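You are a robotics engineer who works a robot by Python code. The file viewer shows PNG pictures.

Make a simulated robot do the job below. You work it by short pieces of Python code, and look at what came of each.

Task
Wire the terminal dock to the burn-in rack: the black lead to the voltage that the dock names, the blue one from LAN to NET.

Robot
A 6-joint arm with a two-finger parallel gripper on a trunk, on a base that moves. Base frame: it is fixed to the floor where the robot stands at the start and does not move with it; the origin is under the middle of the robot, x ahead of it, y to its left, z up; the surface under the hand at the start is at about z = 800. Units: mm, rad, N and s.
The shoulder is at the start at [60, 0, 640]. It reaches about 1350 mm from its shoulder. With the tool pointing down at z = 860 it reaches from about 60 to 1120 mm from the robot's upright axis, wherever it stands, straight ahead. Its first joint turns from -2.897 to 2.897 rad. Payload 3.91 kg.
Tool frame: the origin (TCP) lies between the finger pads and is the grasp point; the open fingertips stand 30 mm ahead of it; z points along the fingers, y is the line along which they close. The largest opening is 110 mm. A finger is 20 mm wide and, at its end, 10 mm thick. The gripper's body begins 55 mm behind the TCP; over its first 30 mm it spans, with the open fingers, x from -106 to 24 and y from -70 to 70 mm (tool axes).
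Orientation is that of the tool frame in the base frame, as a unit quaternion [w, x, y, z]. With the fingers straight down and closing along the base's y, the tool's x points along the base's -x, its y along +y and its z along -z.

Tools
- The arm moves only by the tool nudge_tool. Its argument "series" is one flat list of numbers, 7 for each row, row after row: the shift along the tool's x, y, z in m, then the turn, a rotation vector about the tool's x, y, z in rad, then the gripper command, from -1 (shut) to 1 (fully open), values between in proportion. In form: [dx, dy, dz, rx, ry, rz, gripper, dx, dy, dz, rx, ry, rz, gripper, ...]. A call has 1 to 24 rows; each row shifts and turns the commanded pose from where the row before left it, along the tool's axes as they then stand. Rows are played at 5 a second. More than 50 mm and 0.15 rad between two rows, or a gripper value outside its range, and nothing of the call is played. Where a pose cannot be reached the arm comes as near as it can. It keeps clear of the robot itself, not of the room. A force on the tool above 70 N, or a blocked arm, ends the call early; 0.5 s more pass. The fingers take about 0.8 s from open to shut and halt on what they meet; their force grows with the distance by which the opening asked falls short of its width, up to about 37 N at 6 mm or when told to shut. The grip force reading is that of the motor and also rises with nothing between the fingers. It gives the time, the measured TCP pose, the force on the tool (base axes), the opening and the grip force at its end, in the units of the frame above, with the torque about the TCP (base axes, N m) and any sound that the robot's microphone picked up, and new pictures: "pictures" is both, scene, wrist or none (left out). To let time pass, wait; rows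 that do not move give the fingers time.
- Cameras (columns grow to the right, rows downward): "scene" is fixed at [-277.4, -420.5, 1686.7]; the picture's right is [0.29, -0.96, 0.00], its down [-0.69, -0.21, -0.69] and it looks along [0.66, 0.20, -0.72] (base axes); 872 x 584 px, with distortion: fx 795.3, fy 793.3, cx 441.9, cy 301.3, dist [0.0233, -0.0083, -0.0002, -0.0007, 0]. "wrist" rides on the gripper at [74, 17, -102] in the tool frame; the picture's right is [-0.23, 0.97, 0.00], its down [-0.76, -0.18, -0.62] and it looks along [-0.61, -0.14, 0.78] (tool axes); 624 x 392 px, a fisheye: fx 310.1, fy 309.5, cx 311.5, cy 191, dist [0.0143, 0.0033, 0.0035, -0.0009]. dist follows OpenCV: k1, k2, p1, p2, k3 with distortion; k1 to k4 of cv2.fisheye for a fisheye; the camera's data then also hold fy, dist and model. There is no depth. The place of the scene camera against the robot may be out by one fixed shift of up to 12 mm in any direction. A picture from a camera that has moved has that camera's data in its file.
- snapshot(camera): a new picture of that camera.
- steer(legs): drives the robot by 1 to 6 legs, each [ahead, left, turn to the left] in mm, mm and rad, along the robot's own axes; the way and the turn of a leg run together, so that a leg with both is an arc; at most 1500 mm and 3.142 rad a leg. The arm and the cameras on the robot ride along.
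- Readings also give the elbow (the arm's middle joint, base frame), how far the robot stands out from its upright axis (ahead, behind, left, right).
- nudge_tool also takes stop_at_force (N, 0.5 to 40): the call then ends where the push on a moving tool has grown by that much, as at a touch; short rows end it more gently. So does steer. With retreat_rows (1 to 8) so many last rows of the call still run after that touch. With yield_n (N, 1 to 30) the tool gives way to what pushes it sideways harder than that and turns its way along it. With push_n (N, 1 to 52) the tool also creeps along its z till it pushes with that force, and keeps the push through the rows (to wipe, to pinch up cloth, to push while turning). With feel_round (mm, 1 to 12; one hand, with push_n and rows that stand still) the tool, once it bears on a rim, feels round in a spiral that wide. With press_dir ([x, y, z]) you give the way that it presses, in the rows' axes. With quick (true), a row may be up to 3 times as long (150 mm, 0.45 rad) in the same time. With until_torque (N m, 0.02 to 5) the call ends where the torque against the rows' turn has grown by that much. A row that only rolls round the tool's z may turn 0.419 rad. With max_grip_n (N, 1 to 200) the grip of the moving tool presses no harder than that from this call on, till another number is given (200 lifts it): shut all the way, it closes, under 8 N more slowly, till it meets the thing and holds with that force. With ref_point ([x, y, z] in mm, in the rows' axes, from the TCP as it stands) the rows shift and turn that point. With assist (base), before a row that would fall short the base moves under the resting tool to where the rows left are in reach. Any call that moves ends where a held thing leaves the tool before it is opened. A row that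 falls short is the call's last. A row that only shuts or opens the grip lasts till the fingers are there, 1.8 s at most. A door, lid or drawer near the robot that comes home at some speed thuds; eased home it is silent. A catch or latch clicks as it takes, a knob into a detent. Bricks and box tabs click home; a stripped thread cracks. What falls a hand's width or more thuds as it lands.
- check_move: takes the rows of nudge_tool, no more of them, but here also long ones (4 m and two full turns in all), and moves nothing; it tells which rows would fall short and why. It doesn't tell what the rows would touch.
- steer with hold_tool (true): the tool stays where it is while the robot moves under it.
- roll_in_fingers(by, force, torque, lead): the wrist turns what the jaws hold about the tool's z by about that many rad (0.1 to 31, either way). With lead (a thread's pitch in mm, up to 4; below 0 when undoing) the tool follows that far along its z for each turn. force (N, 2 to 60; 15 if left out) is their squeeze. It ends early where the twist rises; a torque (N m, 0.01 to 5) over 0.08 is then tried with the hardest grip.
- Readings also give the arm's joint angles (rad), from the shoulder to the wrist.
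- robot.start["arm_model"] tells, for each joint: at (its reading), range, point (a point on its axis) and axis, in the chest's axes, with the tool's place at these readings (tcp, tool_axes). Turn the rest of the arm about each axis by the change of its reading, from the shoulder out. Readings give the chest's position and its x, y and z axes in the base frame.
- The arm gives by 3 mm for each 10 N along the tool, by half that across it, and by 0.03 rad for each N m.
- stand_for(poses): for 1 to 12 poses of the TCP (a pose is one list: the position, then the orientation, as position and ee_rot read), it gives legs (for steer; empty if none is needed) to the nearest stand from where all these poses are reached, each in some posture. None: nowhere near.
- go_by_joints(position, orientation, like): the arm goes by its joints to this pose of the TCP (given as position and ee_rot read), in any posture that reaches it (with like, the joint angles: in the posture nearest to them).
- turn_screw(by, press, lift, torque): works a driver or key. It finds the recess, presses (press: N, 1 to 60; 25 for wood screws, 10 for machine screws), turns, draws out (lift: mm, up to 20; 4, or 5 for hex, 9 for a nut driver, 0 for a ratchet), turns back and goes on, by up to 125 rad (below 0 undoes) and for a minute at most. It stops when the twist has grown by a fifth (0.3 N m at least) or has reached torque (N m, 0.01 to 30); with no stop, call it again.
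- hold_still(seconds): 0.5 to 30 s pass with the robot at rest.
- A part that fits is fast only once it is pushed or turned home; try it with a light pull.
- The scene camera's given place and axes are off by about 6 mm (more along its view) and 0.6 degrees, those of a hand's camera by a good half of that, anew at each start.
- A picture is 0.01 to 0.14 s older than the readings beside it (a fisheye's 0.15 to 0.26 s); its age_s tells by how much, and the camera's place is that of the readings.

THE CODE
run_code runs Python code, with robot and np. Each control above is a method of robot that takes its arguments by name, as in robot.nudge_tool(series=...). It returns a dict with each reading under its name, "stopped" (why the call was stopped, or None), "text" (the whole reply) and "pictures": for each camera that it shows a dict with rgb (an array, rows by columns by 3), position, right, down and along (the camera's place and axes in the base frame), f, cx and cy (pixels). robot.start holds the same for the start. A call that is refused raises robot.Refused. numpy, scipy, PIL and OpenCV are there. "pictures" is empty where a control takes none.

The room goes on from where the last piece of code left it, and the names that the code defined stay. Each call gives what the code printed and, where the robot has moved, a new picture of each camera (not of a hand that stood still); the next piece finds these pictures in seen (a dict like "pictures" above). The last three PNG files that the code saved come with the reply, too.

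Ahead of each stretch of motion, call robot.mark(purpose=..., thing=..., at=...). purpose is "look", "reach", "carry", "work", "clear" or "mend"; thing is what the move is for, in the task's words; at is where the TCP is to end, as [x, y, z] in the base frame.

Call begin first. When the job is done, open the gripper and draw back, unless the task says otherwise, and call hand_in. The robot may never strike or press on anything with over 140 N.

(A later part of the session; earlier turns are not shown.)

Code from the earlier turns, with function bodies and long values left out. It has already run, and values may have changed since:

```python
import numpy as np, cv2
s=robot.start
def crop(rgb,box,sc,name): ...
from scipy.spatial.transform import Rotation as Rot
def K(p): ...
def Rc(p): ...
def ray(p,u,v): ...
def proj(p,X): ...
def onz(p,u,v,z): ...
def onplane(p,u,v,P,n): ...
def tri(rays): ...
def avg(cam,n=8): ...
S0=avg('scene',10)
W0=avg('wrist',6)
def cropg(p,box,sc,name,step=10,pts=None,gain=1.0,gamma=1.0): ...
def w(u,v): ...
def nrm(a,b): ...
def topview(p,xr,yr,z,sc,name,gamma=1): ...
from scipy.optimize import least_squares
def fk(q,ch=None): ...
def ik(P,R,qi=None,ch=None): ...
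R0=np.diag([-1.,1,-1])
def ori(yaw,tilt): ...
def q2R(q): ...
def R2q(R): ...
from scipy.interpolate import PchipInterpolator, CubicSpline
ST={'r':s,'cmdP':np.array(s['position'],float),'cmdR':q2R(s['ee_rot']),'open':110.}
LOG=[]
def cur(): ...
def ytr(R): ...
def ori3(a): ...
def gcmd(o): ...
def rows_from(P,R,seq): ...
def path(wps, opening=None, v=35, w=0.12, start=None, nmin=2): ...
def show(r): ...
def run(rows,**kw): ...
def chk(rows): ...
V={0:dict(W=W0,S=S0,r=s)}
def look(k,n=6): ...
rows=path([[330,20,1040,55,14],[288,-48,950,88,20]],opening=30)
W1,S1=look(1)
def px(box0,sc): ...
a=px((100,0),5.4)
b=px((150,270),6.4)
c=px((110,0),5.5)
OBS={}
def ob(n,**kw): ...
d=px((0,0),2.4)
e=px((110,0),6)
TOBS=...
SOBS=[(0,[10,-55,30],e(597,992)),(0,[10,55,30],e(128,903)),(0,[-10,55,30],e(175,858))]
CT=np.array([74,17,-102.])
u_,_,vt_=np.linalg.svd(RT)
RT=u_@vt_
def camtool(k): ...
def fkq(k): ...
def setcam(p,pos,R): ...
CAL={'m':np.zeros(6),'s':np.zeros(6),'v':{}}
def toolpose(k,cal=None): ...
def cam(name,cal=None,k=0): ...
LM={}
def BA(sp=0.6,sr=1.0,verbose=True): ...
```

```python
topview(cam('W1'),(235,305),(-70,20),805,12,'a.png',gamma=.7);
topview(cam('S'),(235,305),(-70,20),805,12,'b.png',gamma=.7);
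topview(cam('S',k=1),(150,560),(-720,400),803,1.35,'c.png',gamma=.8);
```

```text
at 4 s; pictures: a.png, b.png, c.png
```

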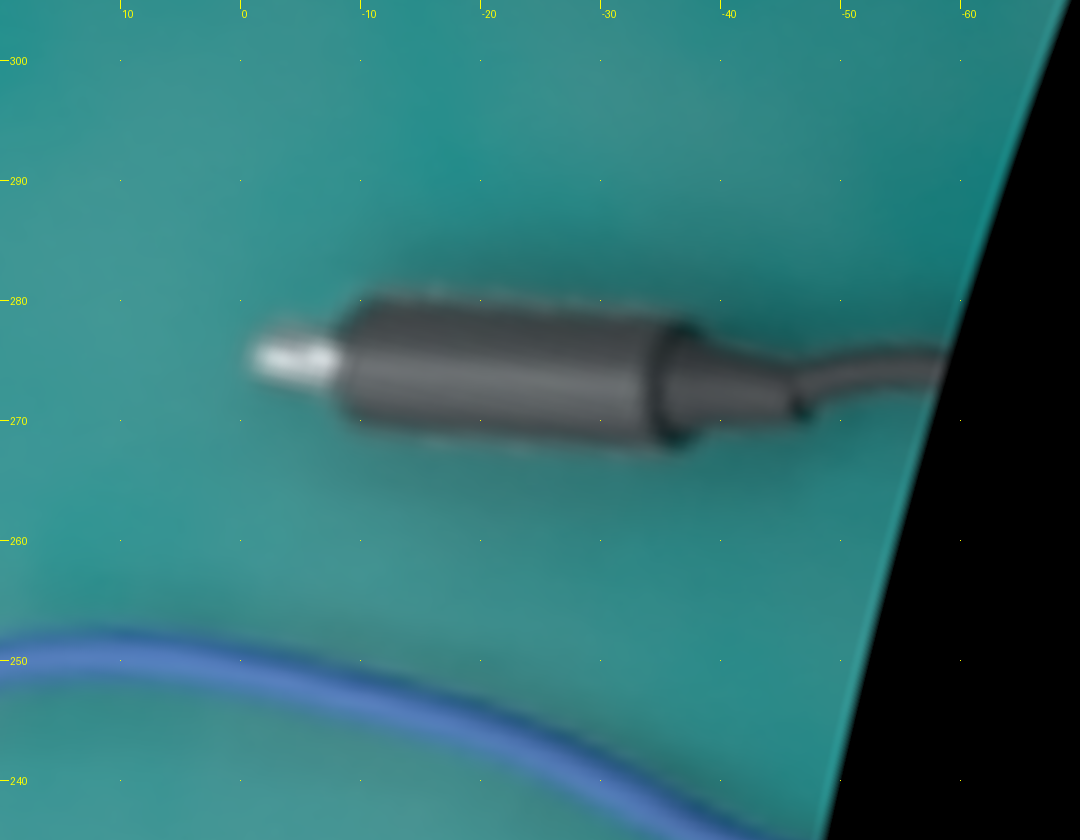

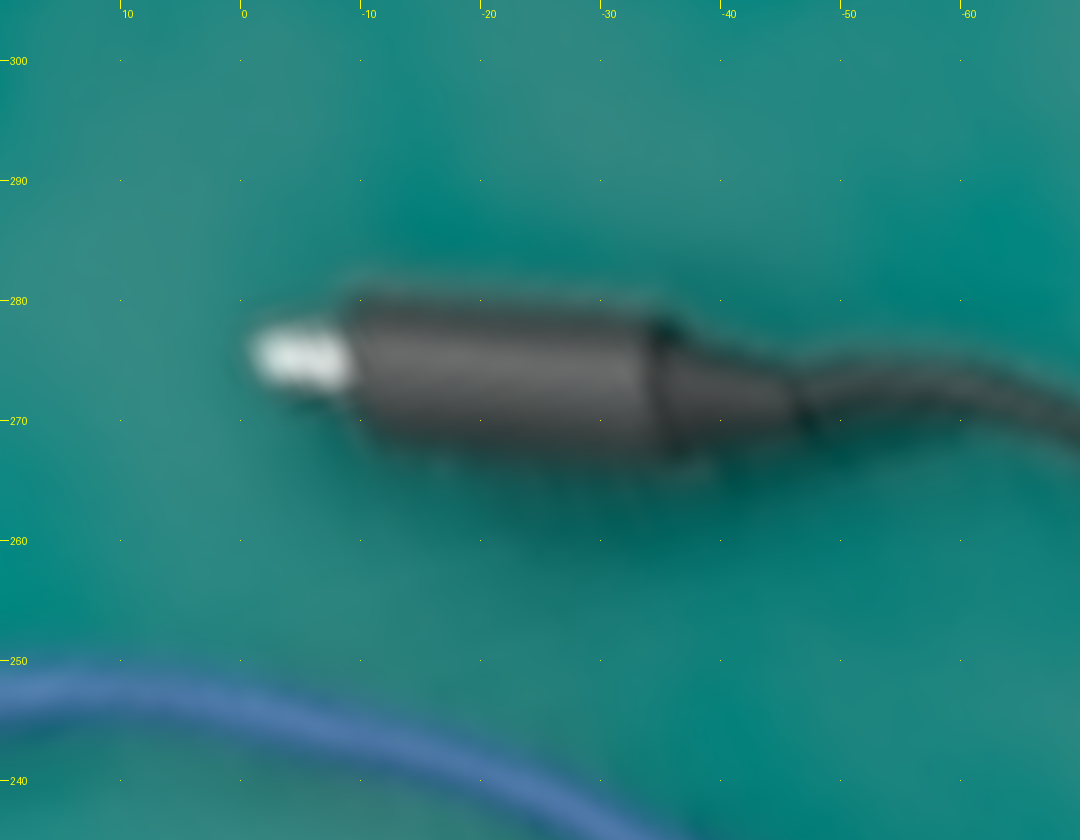

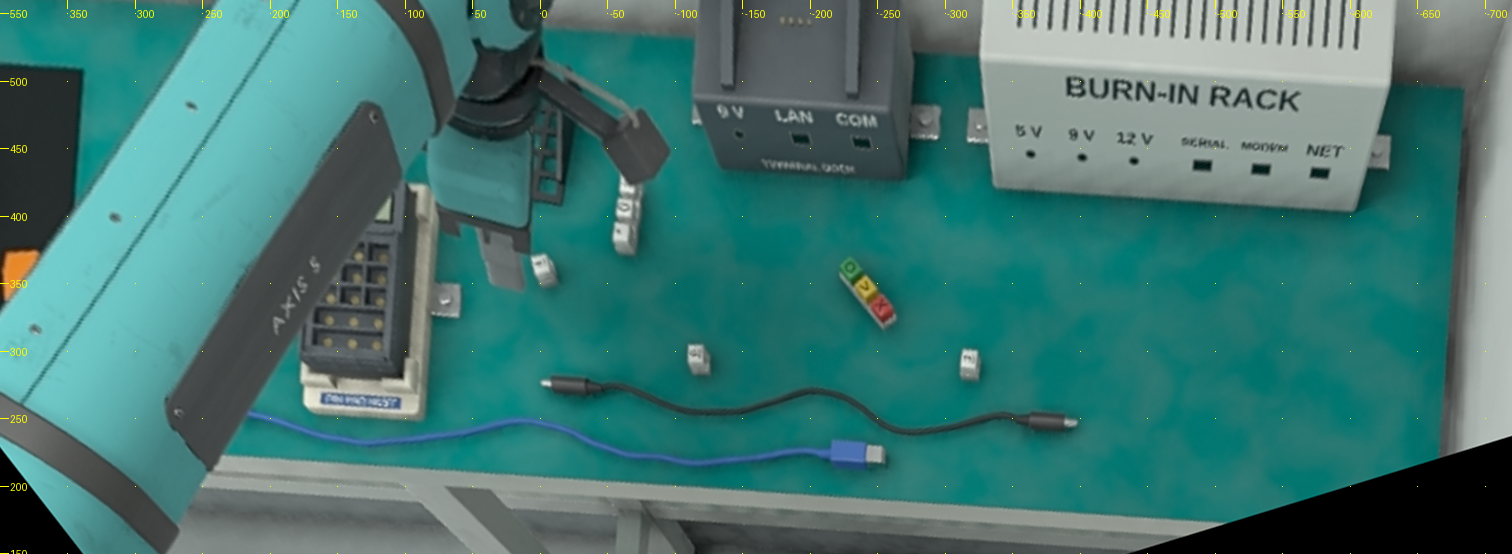

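```python
def tcp_for(xy,zlow,yaw,tilt):
    # TCP so that the fingertip's middle is over xy and its lowest corner at zlow
    R=ori(yaw,tilt); tip=np.array([xy[0],xy[1],zlow+10*np.sin(np.radians(tilt))]); return tip-30*R[:,2]
T=tcp_for((273.8,-25.5),799+24,85.5,15); print(T)
rows=path([list(T)+[85.5,15]],opening=24,start=toolpose(1),v=28)
chk(rows)
robot.mark(purpose='reach',thing='black lead, plug for the dock',at=[273,-33,831])
r=run(rows)
W2,S2=look(2)
for k in V: print(k,V[k]['r']['position'],camtool(k)[0],fkq(k)[0],ytr(camtool(k)[1]),ytr(fkq(k)[1]))
names=list(LM)
cropg(W2,(0,0,624,280),2.4,'a.png',step=20,pts=proj(cam('W2'),[LM[n] for n in names]))
topview(cam('W2'),(235,305),(-70,20),804.5,12,'b.png',gamma=.7);
cropg(W2,(230,40,400,220),7,'c.png',gamma=.7)
```

```text
[273.19 -33.24 854.57]
6 every row is in reach
t 5.5 pos [272.7, -33.9, 852.9] ytr [85.63 15.12  0.25] F [0.2, 0.3, -0.2] T [0.0, 0.01, 0.0] w 23.4 gf 0.0 stop None
   > joints allow a turn about the tool's z of: [4.887, -1.047]
0 [432.1, 162.4, 1118.5] [ 429.77  164.26 1117.44] [ 428.6   162.66 1119.52] [-0.04 -0.12  0.  ] [ 0.   -0.01 -0.01]
1 [287.6, -45.5, 951.0] [286.31 -45.45 950.77] [286.4  -46.84 951.75] [87.85 19.81 -0.18] [88.01 19.97 -0.29]
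2 [272.7, -33.9, 852.9] [272.11 -34.62 853.24] [271.62 -34.68 855.14] [85.65 15.03  0.15] [85.55 15.28  0.16]
at 5 s; pictures: scene, wrist, a.png, b.png, c.png
```

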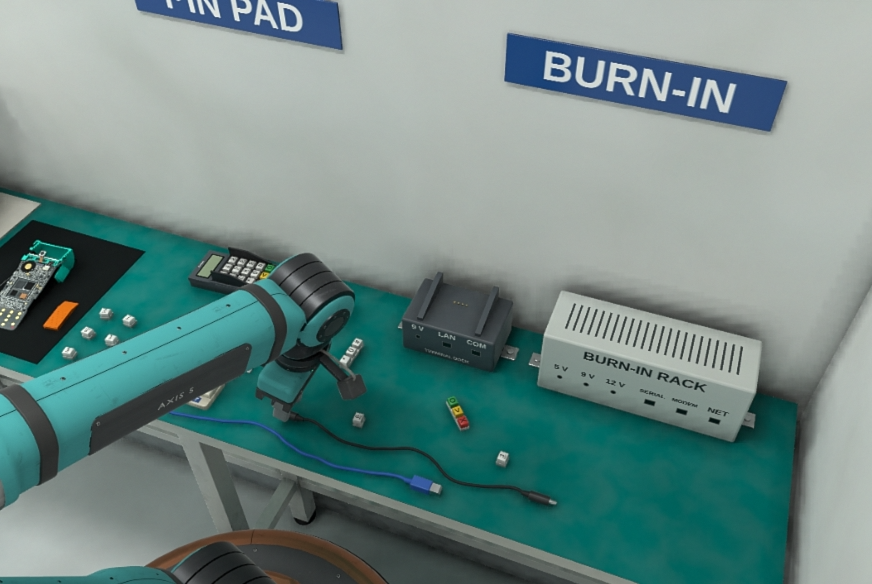

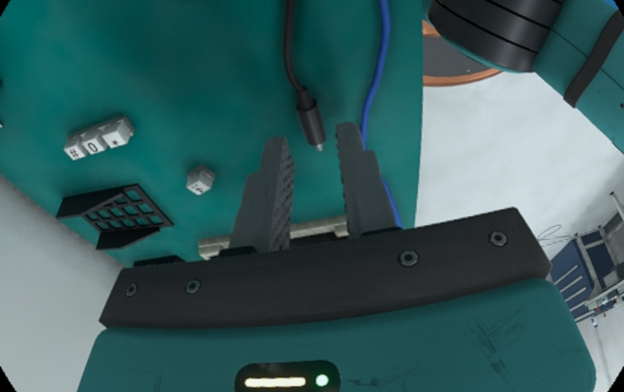

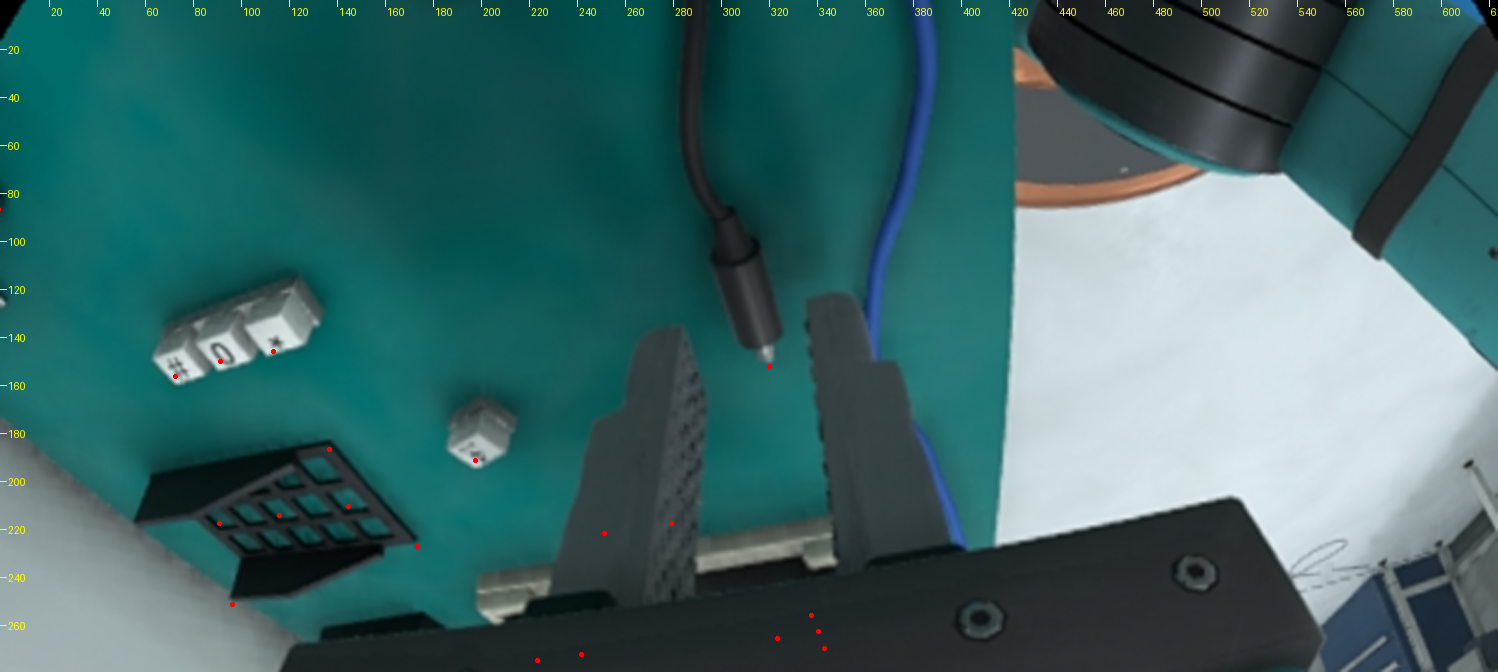

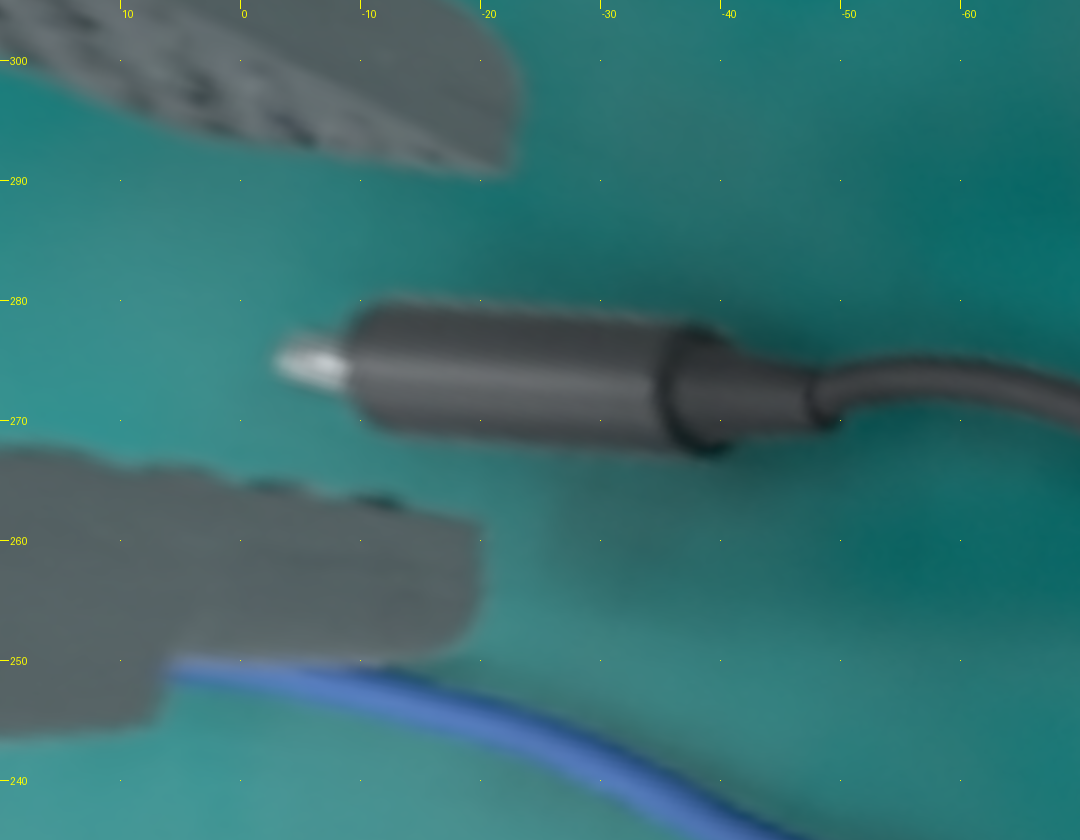

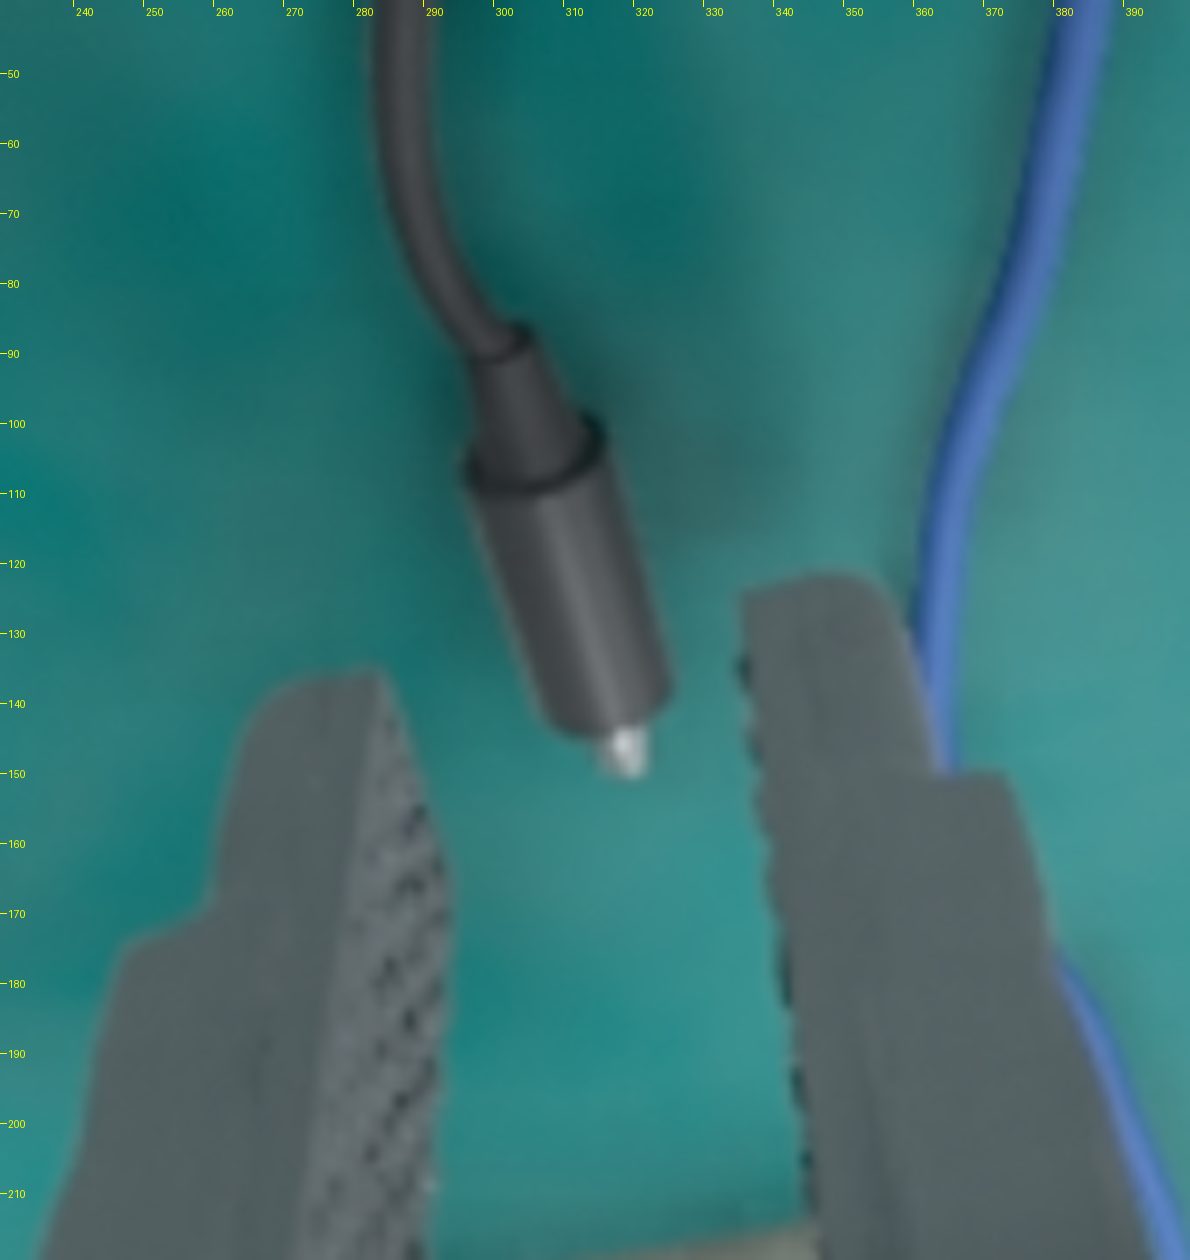

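```python
def patch(p,X,n,h,res):
    n=np.array(n,float); n/=np.linalg.norm(n)
    if abs(n[2])>.9: e1=np.array([0,-1.,0]); e2=np.array([-1.,0,0])
    else: e2=np.array([0,0,-1.]); e1=np.cross(n,e2); e1/=np.linalg.norm(e1)
    hh=h if hasattr(h,'__len__') else (h,h)
    g1=np.arange(-round(hh[0]/res),round(hh[0]/res)+1)*res; g2=np.arange(-round(hh[1]/res),round(hh[1]/res)+1)*res
    A,B=np.meshgrid(g1,g2); P=X+A[...,None]*e1+B[...,None]*e2
    uv=proj(p,P.reshape(-1,3)).reshape(A.shape+(2,)).astype(np.float32)
    return cv2.remap(p['rgbf'].astype(np.float32),uv[...,0],uv[...,1],cv2.INTER_CUBIC),e1,e2
def track(name,ref,new,n=(0,0,1),h=6,search=6,res=.2,minc=.7,add=True):
    X=onplane(cam(ref),*OBS[name][ref],LM[name],np.array(n,float))
    hh=h if hasattr(h,'__len__') else (h,h)
    T,e1,e2=patch(cam(ref),X,n,hh,res); I,_,_=patch(cam(new),X,n,(hh[0]+search,hh[1]+search),res)
    T=cv2.GaussianBlur(T,(0,0),1.5);I=cv2.GaussianBlur(I,(0,0),1.5)
    m=cv2.matchTemplate(I,T,cv2.TM_CCOEFF_NORMED); _,mx,_,(j,i)=cv2.minMaxLoc(m)
    d1=(j-(m.shape[1]-1)/2)*res; d2=(i-(m.shape[0]-1)/2)*res
    uv=proj(cam(new),X+d1*e1+d2*e2)[0]
    print(name,ref,new,'ncc %.2f d %.1f %.1f'%(mx,d1,d2),uv)
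    if mx>minc and add: OBS[name][new]=tuple(uv)
for n in ['hash','zero','star','k4','hole12','hole32','hole52','gridFR','gridFL']: track(n,'W1','W2',h=5.5 if n[:4]!='hole' else 8)
g=px((230,40),7)
TOBS+=[('W2',[10,-11.8,30],g(384,665)),('W2',[10,11.8,30],g(740,592)),('W2',[-10,-11.8,30],g(457,880))]
ob('gridTL',W2=d(231,598)); ob('Arear',W1=a(1191,137),W2=g(534,456),S=b(939,941)); ob('Aboot',W1=a(1180,72),W2=g(497,341),S=b(980,955))
BA(sp=.8)
for n in LM: print(n,LM[n])
print(toolpose(2)[0],ytr(toolpose(2)[1]))
topview(cam('W2'),(235,305),(-70,20),LM['Arear'][2],12,'b.png',gamma=.7);
```

```text
hash W1 W2 ncc 0.95 d 2.0 3.8 [ 73.86 152.73]
zero W1 W2 ncc 0.94 d 1.8 3.2 [ 92.23 146.76]
star W1 W2 ncc 0.98 d 2.2 3.2 [114.53 141.76]
k4 W1 W2 ncc 0.91 d 3.6 2.4 [197.86 187.29]
hole12 W1 W2 ncc 0.92 d 3.4 3.8 [145.38 207.62]
hole32 W1 W2 ncc 0.90 d 3.4 4.2 [116.42 211.31]
hole52 W1 W2 ncc 0.78 d 3.2 5.4 [ 91.57 214.87]
gridFR W1 W2 ncc 0.97 d 2.8 3.0 [137.75 183.73]
gridFL W1 W2 ncc 0.96 d 3.4 3.6 [174.08 224.6 ]
S rms 0.18 []
W0 rms 0.16 []
W1 rms 0.13 []
W2 rms 0.17 []
  tool W0 [10, -55, 30] [-0.59 -0.57]
  tool W0 [-10, -55, 30] [1.13 0.6 ]
  tool W0 [10, 55, 30] [-0.88  0.14]
  tool W0 [-10, 55, 30] [-0.92  1.  ]
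  tool W1 [10, -14.8, 30] [ 0.87 -0.98]
  tool W1 [10, 14.8, 30] [-0.98 -0.41]
  tool W2 [10, -11.8, 30] [ 1.23 -0.62]
  tool W2 [10, 11.8, 30] [-1.44 -0.24]
  tool W2 [-10, -11.8, 30] [1.44 1.92]
  toolS 0 [10, -55, 30] [-1.12  0.26]
  toolS 0 [10, 55, 30] [-0.33 -0.03]
  toolS 0 [-10, 55, 30] [ 0.33 -1.07]
{'m': array([ 1.58, -0.22, -0.16,  2.02,  1.84,  2.77]), 's': array([-5.21, 10.38,  1.12,  1.79, -8.12, -5.29]), 'v': {0: array([-0.56,  0.14, -0.32,  0.02,  0.29,  0.38]), 1: array([ 0.53, -0.47, -0.84,  0.14,  0.  , -0.15]), 2: array([ 0.08,  0.22,  1.39,  0.01, -0.07, -0.24])}}
hash [416.61 -68.57 812.24]
zero [399.12 -66.11 812.13]
star [381.48 -62.23 812.14]
k4 [358.08  -4.69 811.19]
gridFR [410.56 -14.07 799.26]
gridFL [420.63  44.47 799.1 ]
gridTL [506.09  28.74 818.49]
hole12 [427.05  13.16 799.5 ]
hole32 [458.6    7.76 799.36]
hole52 [489.87   2.29 799.65]
tabB [350.52  59.52 799.99]
tabF [326.65  61.15 800.48]
g1 [292.81 111.48 818.92]
g2 [294.19 129.62 818.17]
g3 [295.34 147.36 818.35]
g5 [309.84 127.96 818.45]
Atip [275.4   -1.46 802.81]
k2 [ 292.04 -118.45  810.96]
k3 [ 288.72 -319.47  809.65]
yellow [ 341.35 -243.02  811.1 ]
pins [ 487.12 -204.79  863.65]
lcd1 [400.98 146.12 826.29]
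lcd2 [397.53  96.6  826.07]
lcd3 [378.7   97.69 825.45]
lcd4 [382.04 147.33 826.23]
dockBL [ 437.18 -133.12  799.7 ]
Arear [272.94 -35.99 803.18]
Aboot [272.21 -46.27 802.51]
[272.2  -34.4  854.62] [85.64 15.03  0.14]
at 5 s; pictures: b.png
```

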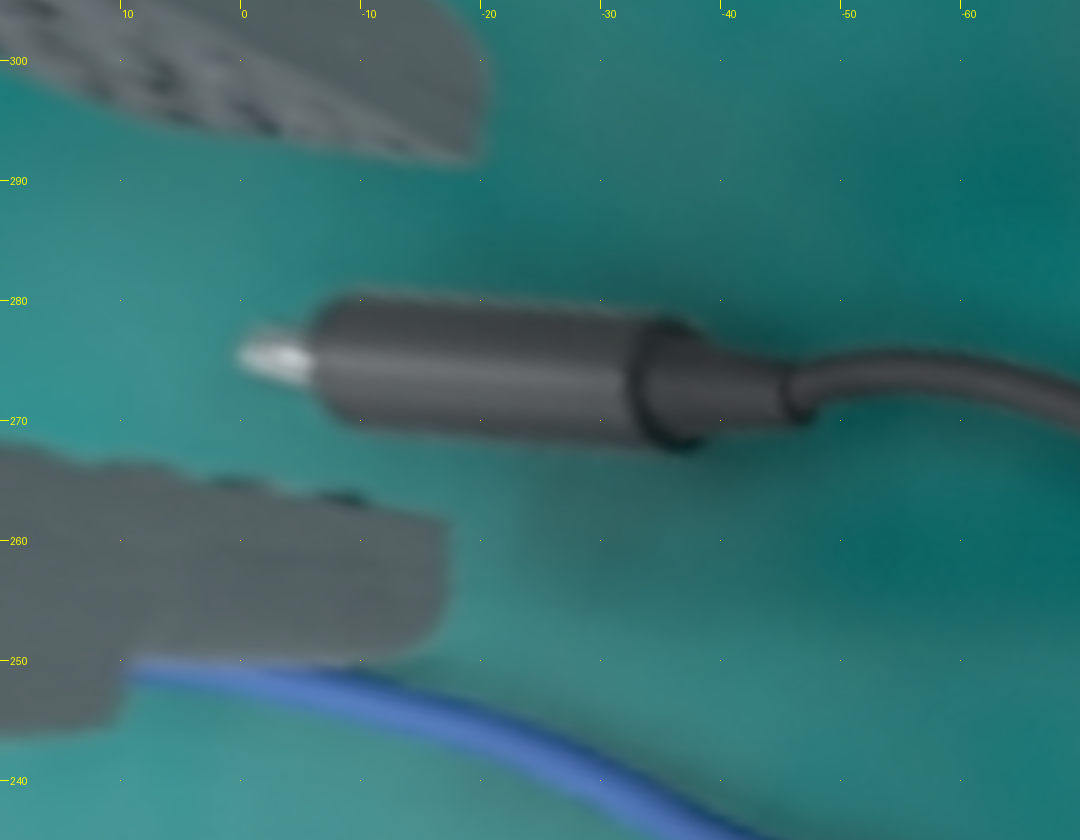

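```python
TOBS=[(v,[t[0],t[1]+.6*np.sign(t[1]),t[2]],uv) for v,t,uv in TOBS]
def lin(start,pts,opening):
    # explicit list of (pos,R) rows
    return rows_from(start[0],start[1],[(np.array(p,float),r,opening) for p,r in pts])
def descend(k,xy,ztab,yaw,tilt,opening,under=1.6):
    P,R=toolpose(k); Rt=ori(yaw,tilt); T=tcp_for(xy,ztab+2.4,yaw,tilt)
    pts=[]
    for u,ul in [(.2,.5),(.45,1),(.7,1),(.88,1),(1,1)]:
        p=P+(T-P)*np.array([ul,ul,u]); pts.append((p,R@Rot.from_rotvec(Rot.from_matrix(R.T@Rt).as_rotvec()*ul).as_matrix()))
    for dz in np.arange(.8,2.4+under+.01,.8): pts.append((T-[0,0,dz],Rt))
    return lin((P,R),pts,opening)
rows=descend(2,(273.7,-25),797.6,85.7,15,24)
chk(rows)
r=run(rows,stop_at_force=2.5)
W3,S3=look(3)
for n in ['hash','zero','star','k4','hole12','hole32','gridFR','gridFL']: track(n,'W2','W3',h=5.5 if n[:4]!='hole' else 8)
BA(sp=.9,verbose=False)
k=3;print(k,V[k]['r']['position'],camtool(k)[0],fkq(k)[0],toolpose(k)[0],ytr(toolpose(k)[1]))
P,R=toolpose(3); print('low corner',P+R@[10,0,30],LM['Arear'])
cropg(W3,(230,80,400,240),7,'c.png',gamma=.7)
```

```text
10 every row is in reach
t 7.4 pos [273.9, -32.4, 831.3] ytr [85.63 15.12  0.25] F [0.1, -0.4, -0.1] T [0.01, 0.0, -0.01] w 23.4 gf 0.0 stop stopped in row 7: the force on the tool changed by as much as was asked; the commanded pose now lies on the row's line, as far along as the tool got
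   > joints allow a turn about the tool's z of: [4.887, -1.047]
   > stopped in row 7: the force on the tool changed by as much as was asked; the commanded pose now lies on the row's line, as far along as the tool got
hash W2 W3 ncc 0.97 d 0.0 -1.2 [ 57.36 179.99]
zero W2 W3 ncc 0.98 d 0.0 -1.4 [ 75.57 174.82]
star W2 W3 ncc 0.99 d -0.2 -1.2 [ 98.87 170.64]
k4 W2 W3 ncc 0.95 d -1.0 -1.6 [191.34 216.58]
hole12 W2 W3 ncc 0.97 d -0.6 -1.8 [137.53 231.67]
hole32 W2 W3 ncc 0.96 d -0.6 -1.8 [107.93 234.29]
gridFR W2 W3 ncc 0.98 d -0.6 -1.4 [128.3  209.09]
gridFL W2 W3 ncc 0.99 d -1.6 -2.0 [168.94 248.23]
3 [273.9, -32.4, 831.3] [273.76 -32.49 831.47] [272.74 -32.96 832.52] [273.55 -32.19 830.88] [85.59 15.11  0.25]
low corner [273.28 -34.01 799.31] [272.84 -36.94 804.47]
at 7 s; pictures: scene, wrist, c.png
```

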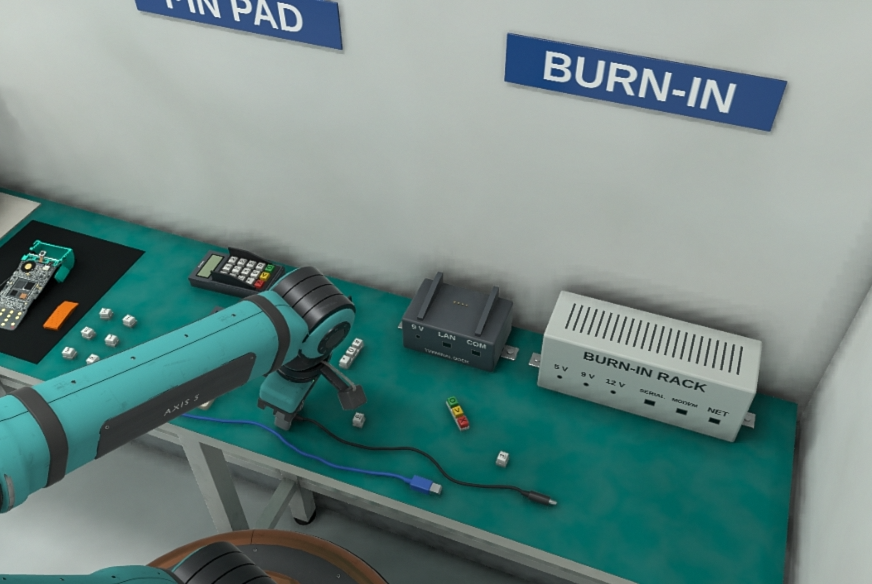

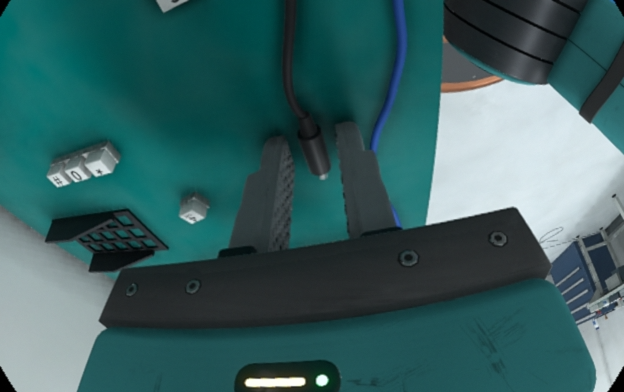

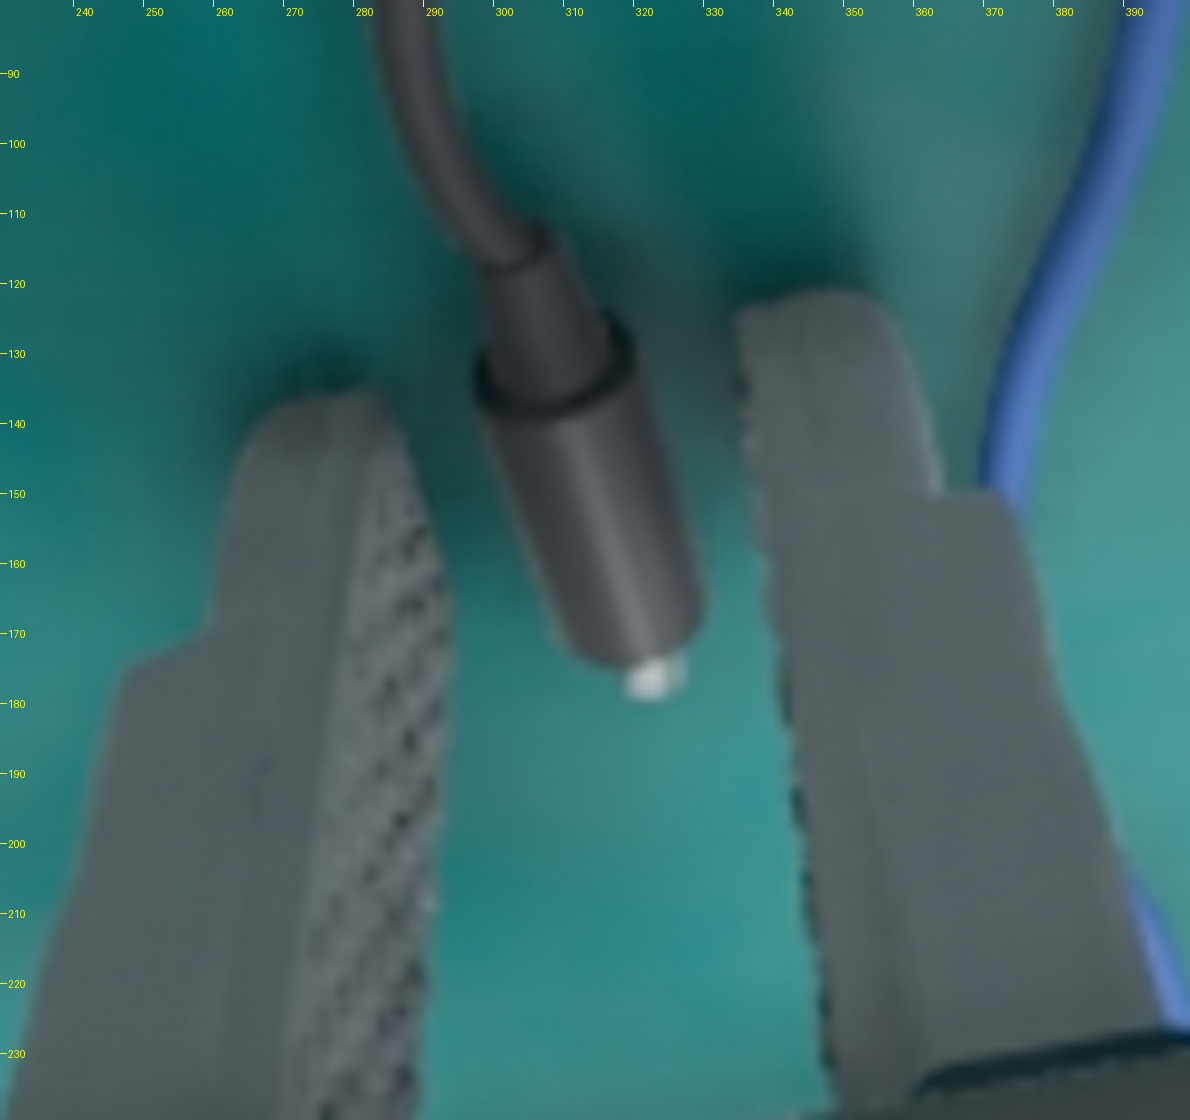

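```python
r=run([[0,0,0,0,0,0,-1]])
W4,S4=look(4)
cropg(W4,(230,80,400,240),7,'c.png',gamma=.7)
for n in ['hash','zero','star','k4','hole12','hole32','gridFR','gridFL']: track(n,'W3','W4',h=5.5 if n[:4]!='hole' else 8)
g=px((230,80),7)
ob('Arear',W3=g(554,364)); ob('Aboot',W3=g(517,243))
BA(sp=.9,verbose=False)
P,R=toolpose(3); print(P,'low corner',P+R@[10,0,30],LM['Arear'],R.T@(LM['Arear']-P)); print(toolpose(4)[0])
Sc=cam('S'); ZT=799.2
dBL=onz(Sc,403,346.5,ZT);dBR=onz(Sc,493,372,ZT);rBL=onz(Sc,537,385,ZT);rBR=onz(Sc,733,442,ZT)
print(dBL,dBR,rBL,rBR,nrm(dBL,rBR))
SK=dict(d9=(417.5,336),lan=(446.3,344.3),com=(475.5,352.3),r5=(559,376.3),r9=(585.5,383.8),r12=(612.5,391.5),ser=(649,402),mod=(681,411),net=(714,420.3),rtopL=(543.5,334),rtopR=(755.5,391))
for n,uv in SK.items(): print(n,onplane(Sc,*uv,dBL,nrm(dBL,rBR)))
```

```text
t 7.9 pos [274.8, -33.2, 831.1] ytr [85.63 15.12  0.25] F [1.2, 0.6, 1.2] T [0.02, -0.03, -0.01] w 10.5 gf 37.1 stop None
   > mean force: [0.05, 0.04, 0.27]
   > joints allow a turn about the tool's z of: [4.887, -1.047]
hash W3 W4 ncc 0.98 d 0.4 -0.8 [ 57.77 180.19]
zero W3 W4 ncc 0.99 d 0.2 -0.6 [ 76.41 175.17]
star W3 W4 ncc 1.00 d 0.2 -0.6 [ 99.72 171.03]
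k4 W3 W4 ncc 0.98 d 0.0 -0.6 [192.1  216.97]
hole12 W3 W4 ncc 0.99 d 0.0 -0.8 [138.06 231.96]
hole32 W3 W4 ncc 1.00 d 0.2 -0.8 [108.32 234.44]
gridFR W3 W4 ncc 1.00 d 0.2 -0.6 [128.91 209.29]
gridFL W3 W4 ncc 1.00 d 0.0 -0.8 [169.36 248.45]
[273.47 -32.35 831.06] low corner [273.2  -34.17 799.49] [273.01 -36.97 804.42] [11.43  0.   24.51]
[273.97 -32.66 830.84]
[ 438.38 -133.11  799.2 ] [ 430.16 -272.23  799.2 ] [ 425.39 -337.56  799.2 ] [ 407.42 -606.15  799.2 ] [ 1.   -0.07  0.  ]
d9 [ 436.83 -156.87  831.99]
lan [ 433.94 -201.02  831.73]
com [ 431.06 -244.92  832.36]
r5 [ 423.14 -365.99  831.79]
r9 [ 420.72 -403.03  831.87]
r12 [ 418.29 -440.12  831.83]
ser [ 415.07 -489.26  831.6 ]
mod [ 412.32 -531.31  831.82]
net [ 409.54 -573.76  832.02]
rtopL [ 425.05 -336.82  907.55]
rtopR [ 407.49 -605.05  908.73]
at 8 s; pictures: scene, wrist, c.png
```

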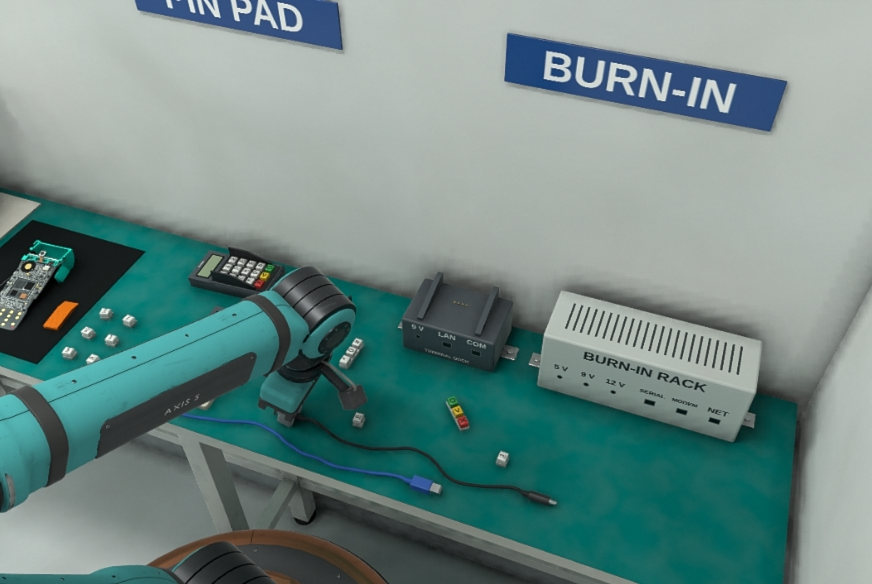

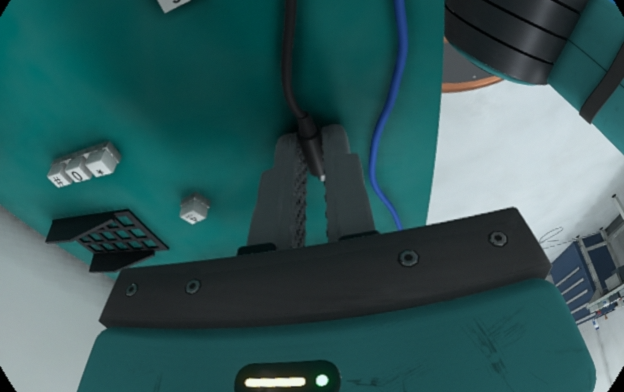

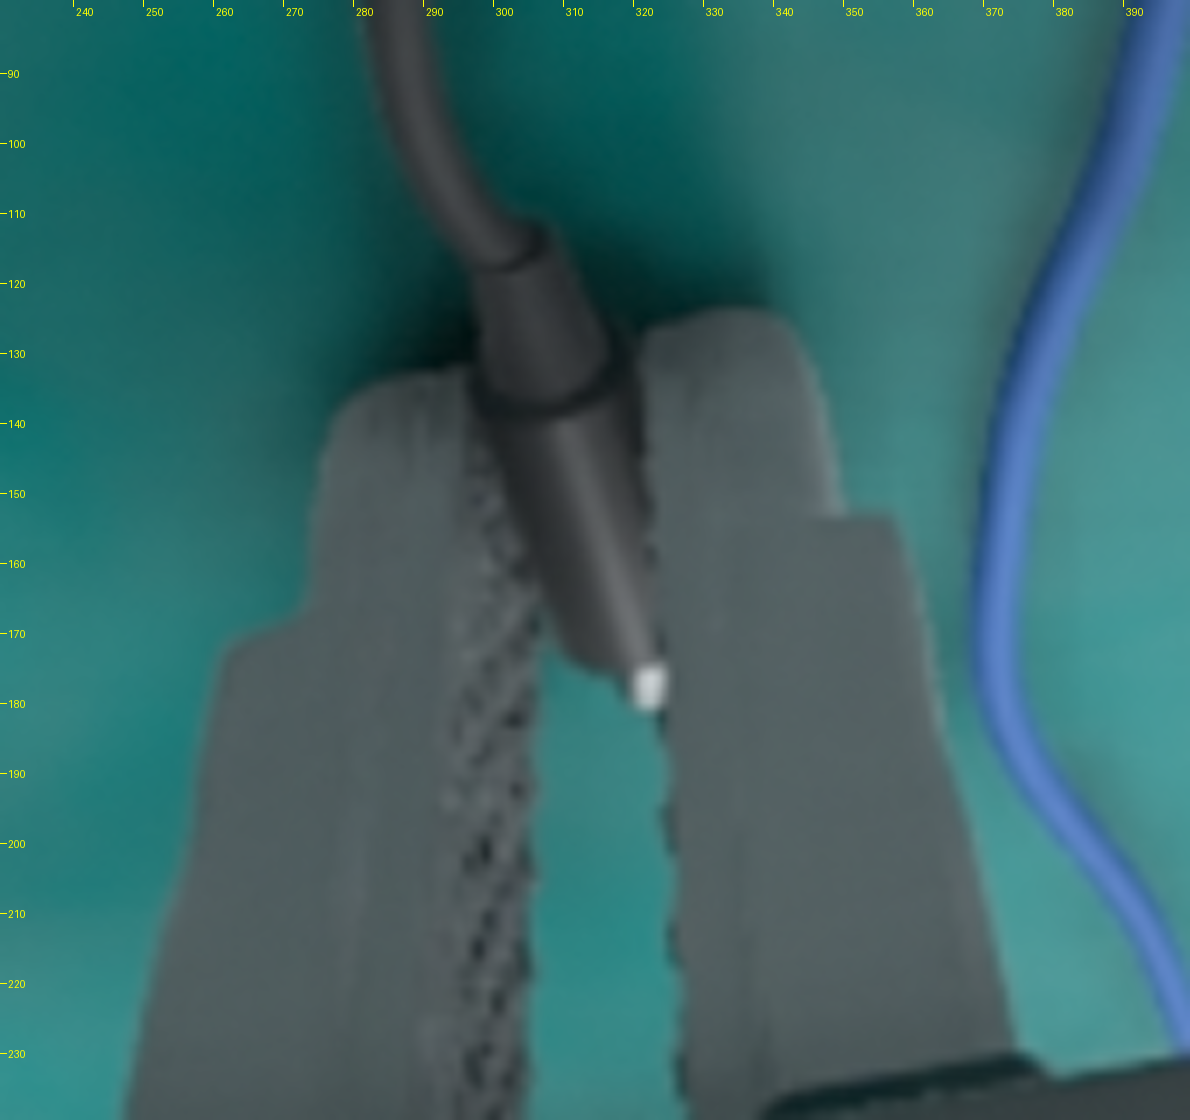

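```python
YAW=-3.75
TIP=np.array([-22.85,0,33.75])
rows=path([[272,-48,875,84,15],[280,-112,935,55,15],[325,-148,925,10,15],[362,-152,892,YAW,15]],start=toolpose(4),v=24,w=.11)
chk(rows)
robot.mark(purpose='carry',thing="black lead's plug to the dock's 9 V socket",at=[405,-155,858])
r=run(rows)
W5,S5=look(5)
for n,uv in SK.items():
    OBS[n]={'S':uv}; LM[n]=onplane(Sc,*uv,dBL,nrm(dBL,rBR))
cropg(W5,(0,0,624,280),2.4,'a.png',step=20,pts=proj(cam('W5'),[LM[n] for n in ['d9','lan','com','r5','r9','dockBL','hash','zero','star']]),gamma=.8)
cropg(W5,(130,60,400,240),5.5,'b.png',gamma=.7)
cropg(S5,(260,280,600,540),4,'c.png',gamma=.8,step=20)
```

```text
18 every row is in reach
t 12.6 pos [362.2, -152.2, 893.4] ytr [-3.72 15.17  0.15] F [0.1, 0.2, -0.2] T [-0.02, 0.01, 0.04] w 10.5 gf 37.2 stop None
   > joints allow a turn about the tool's z of: [3.491, -2.443]
at 13 s; pictures: scene, wrist, a.png, b.png, c.png
```

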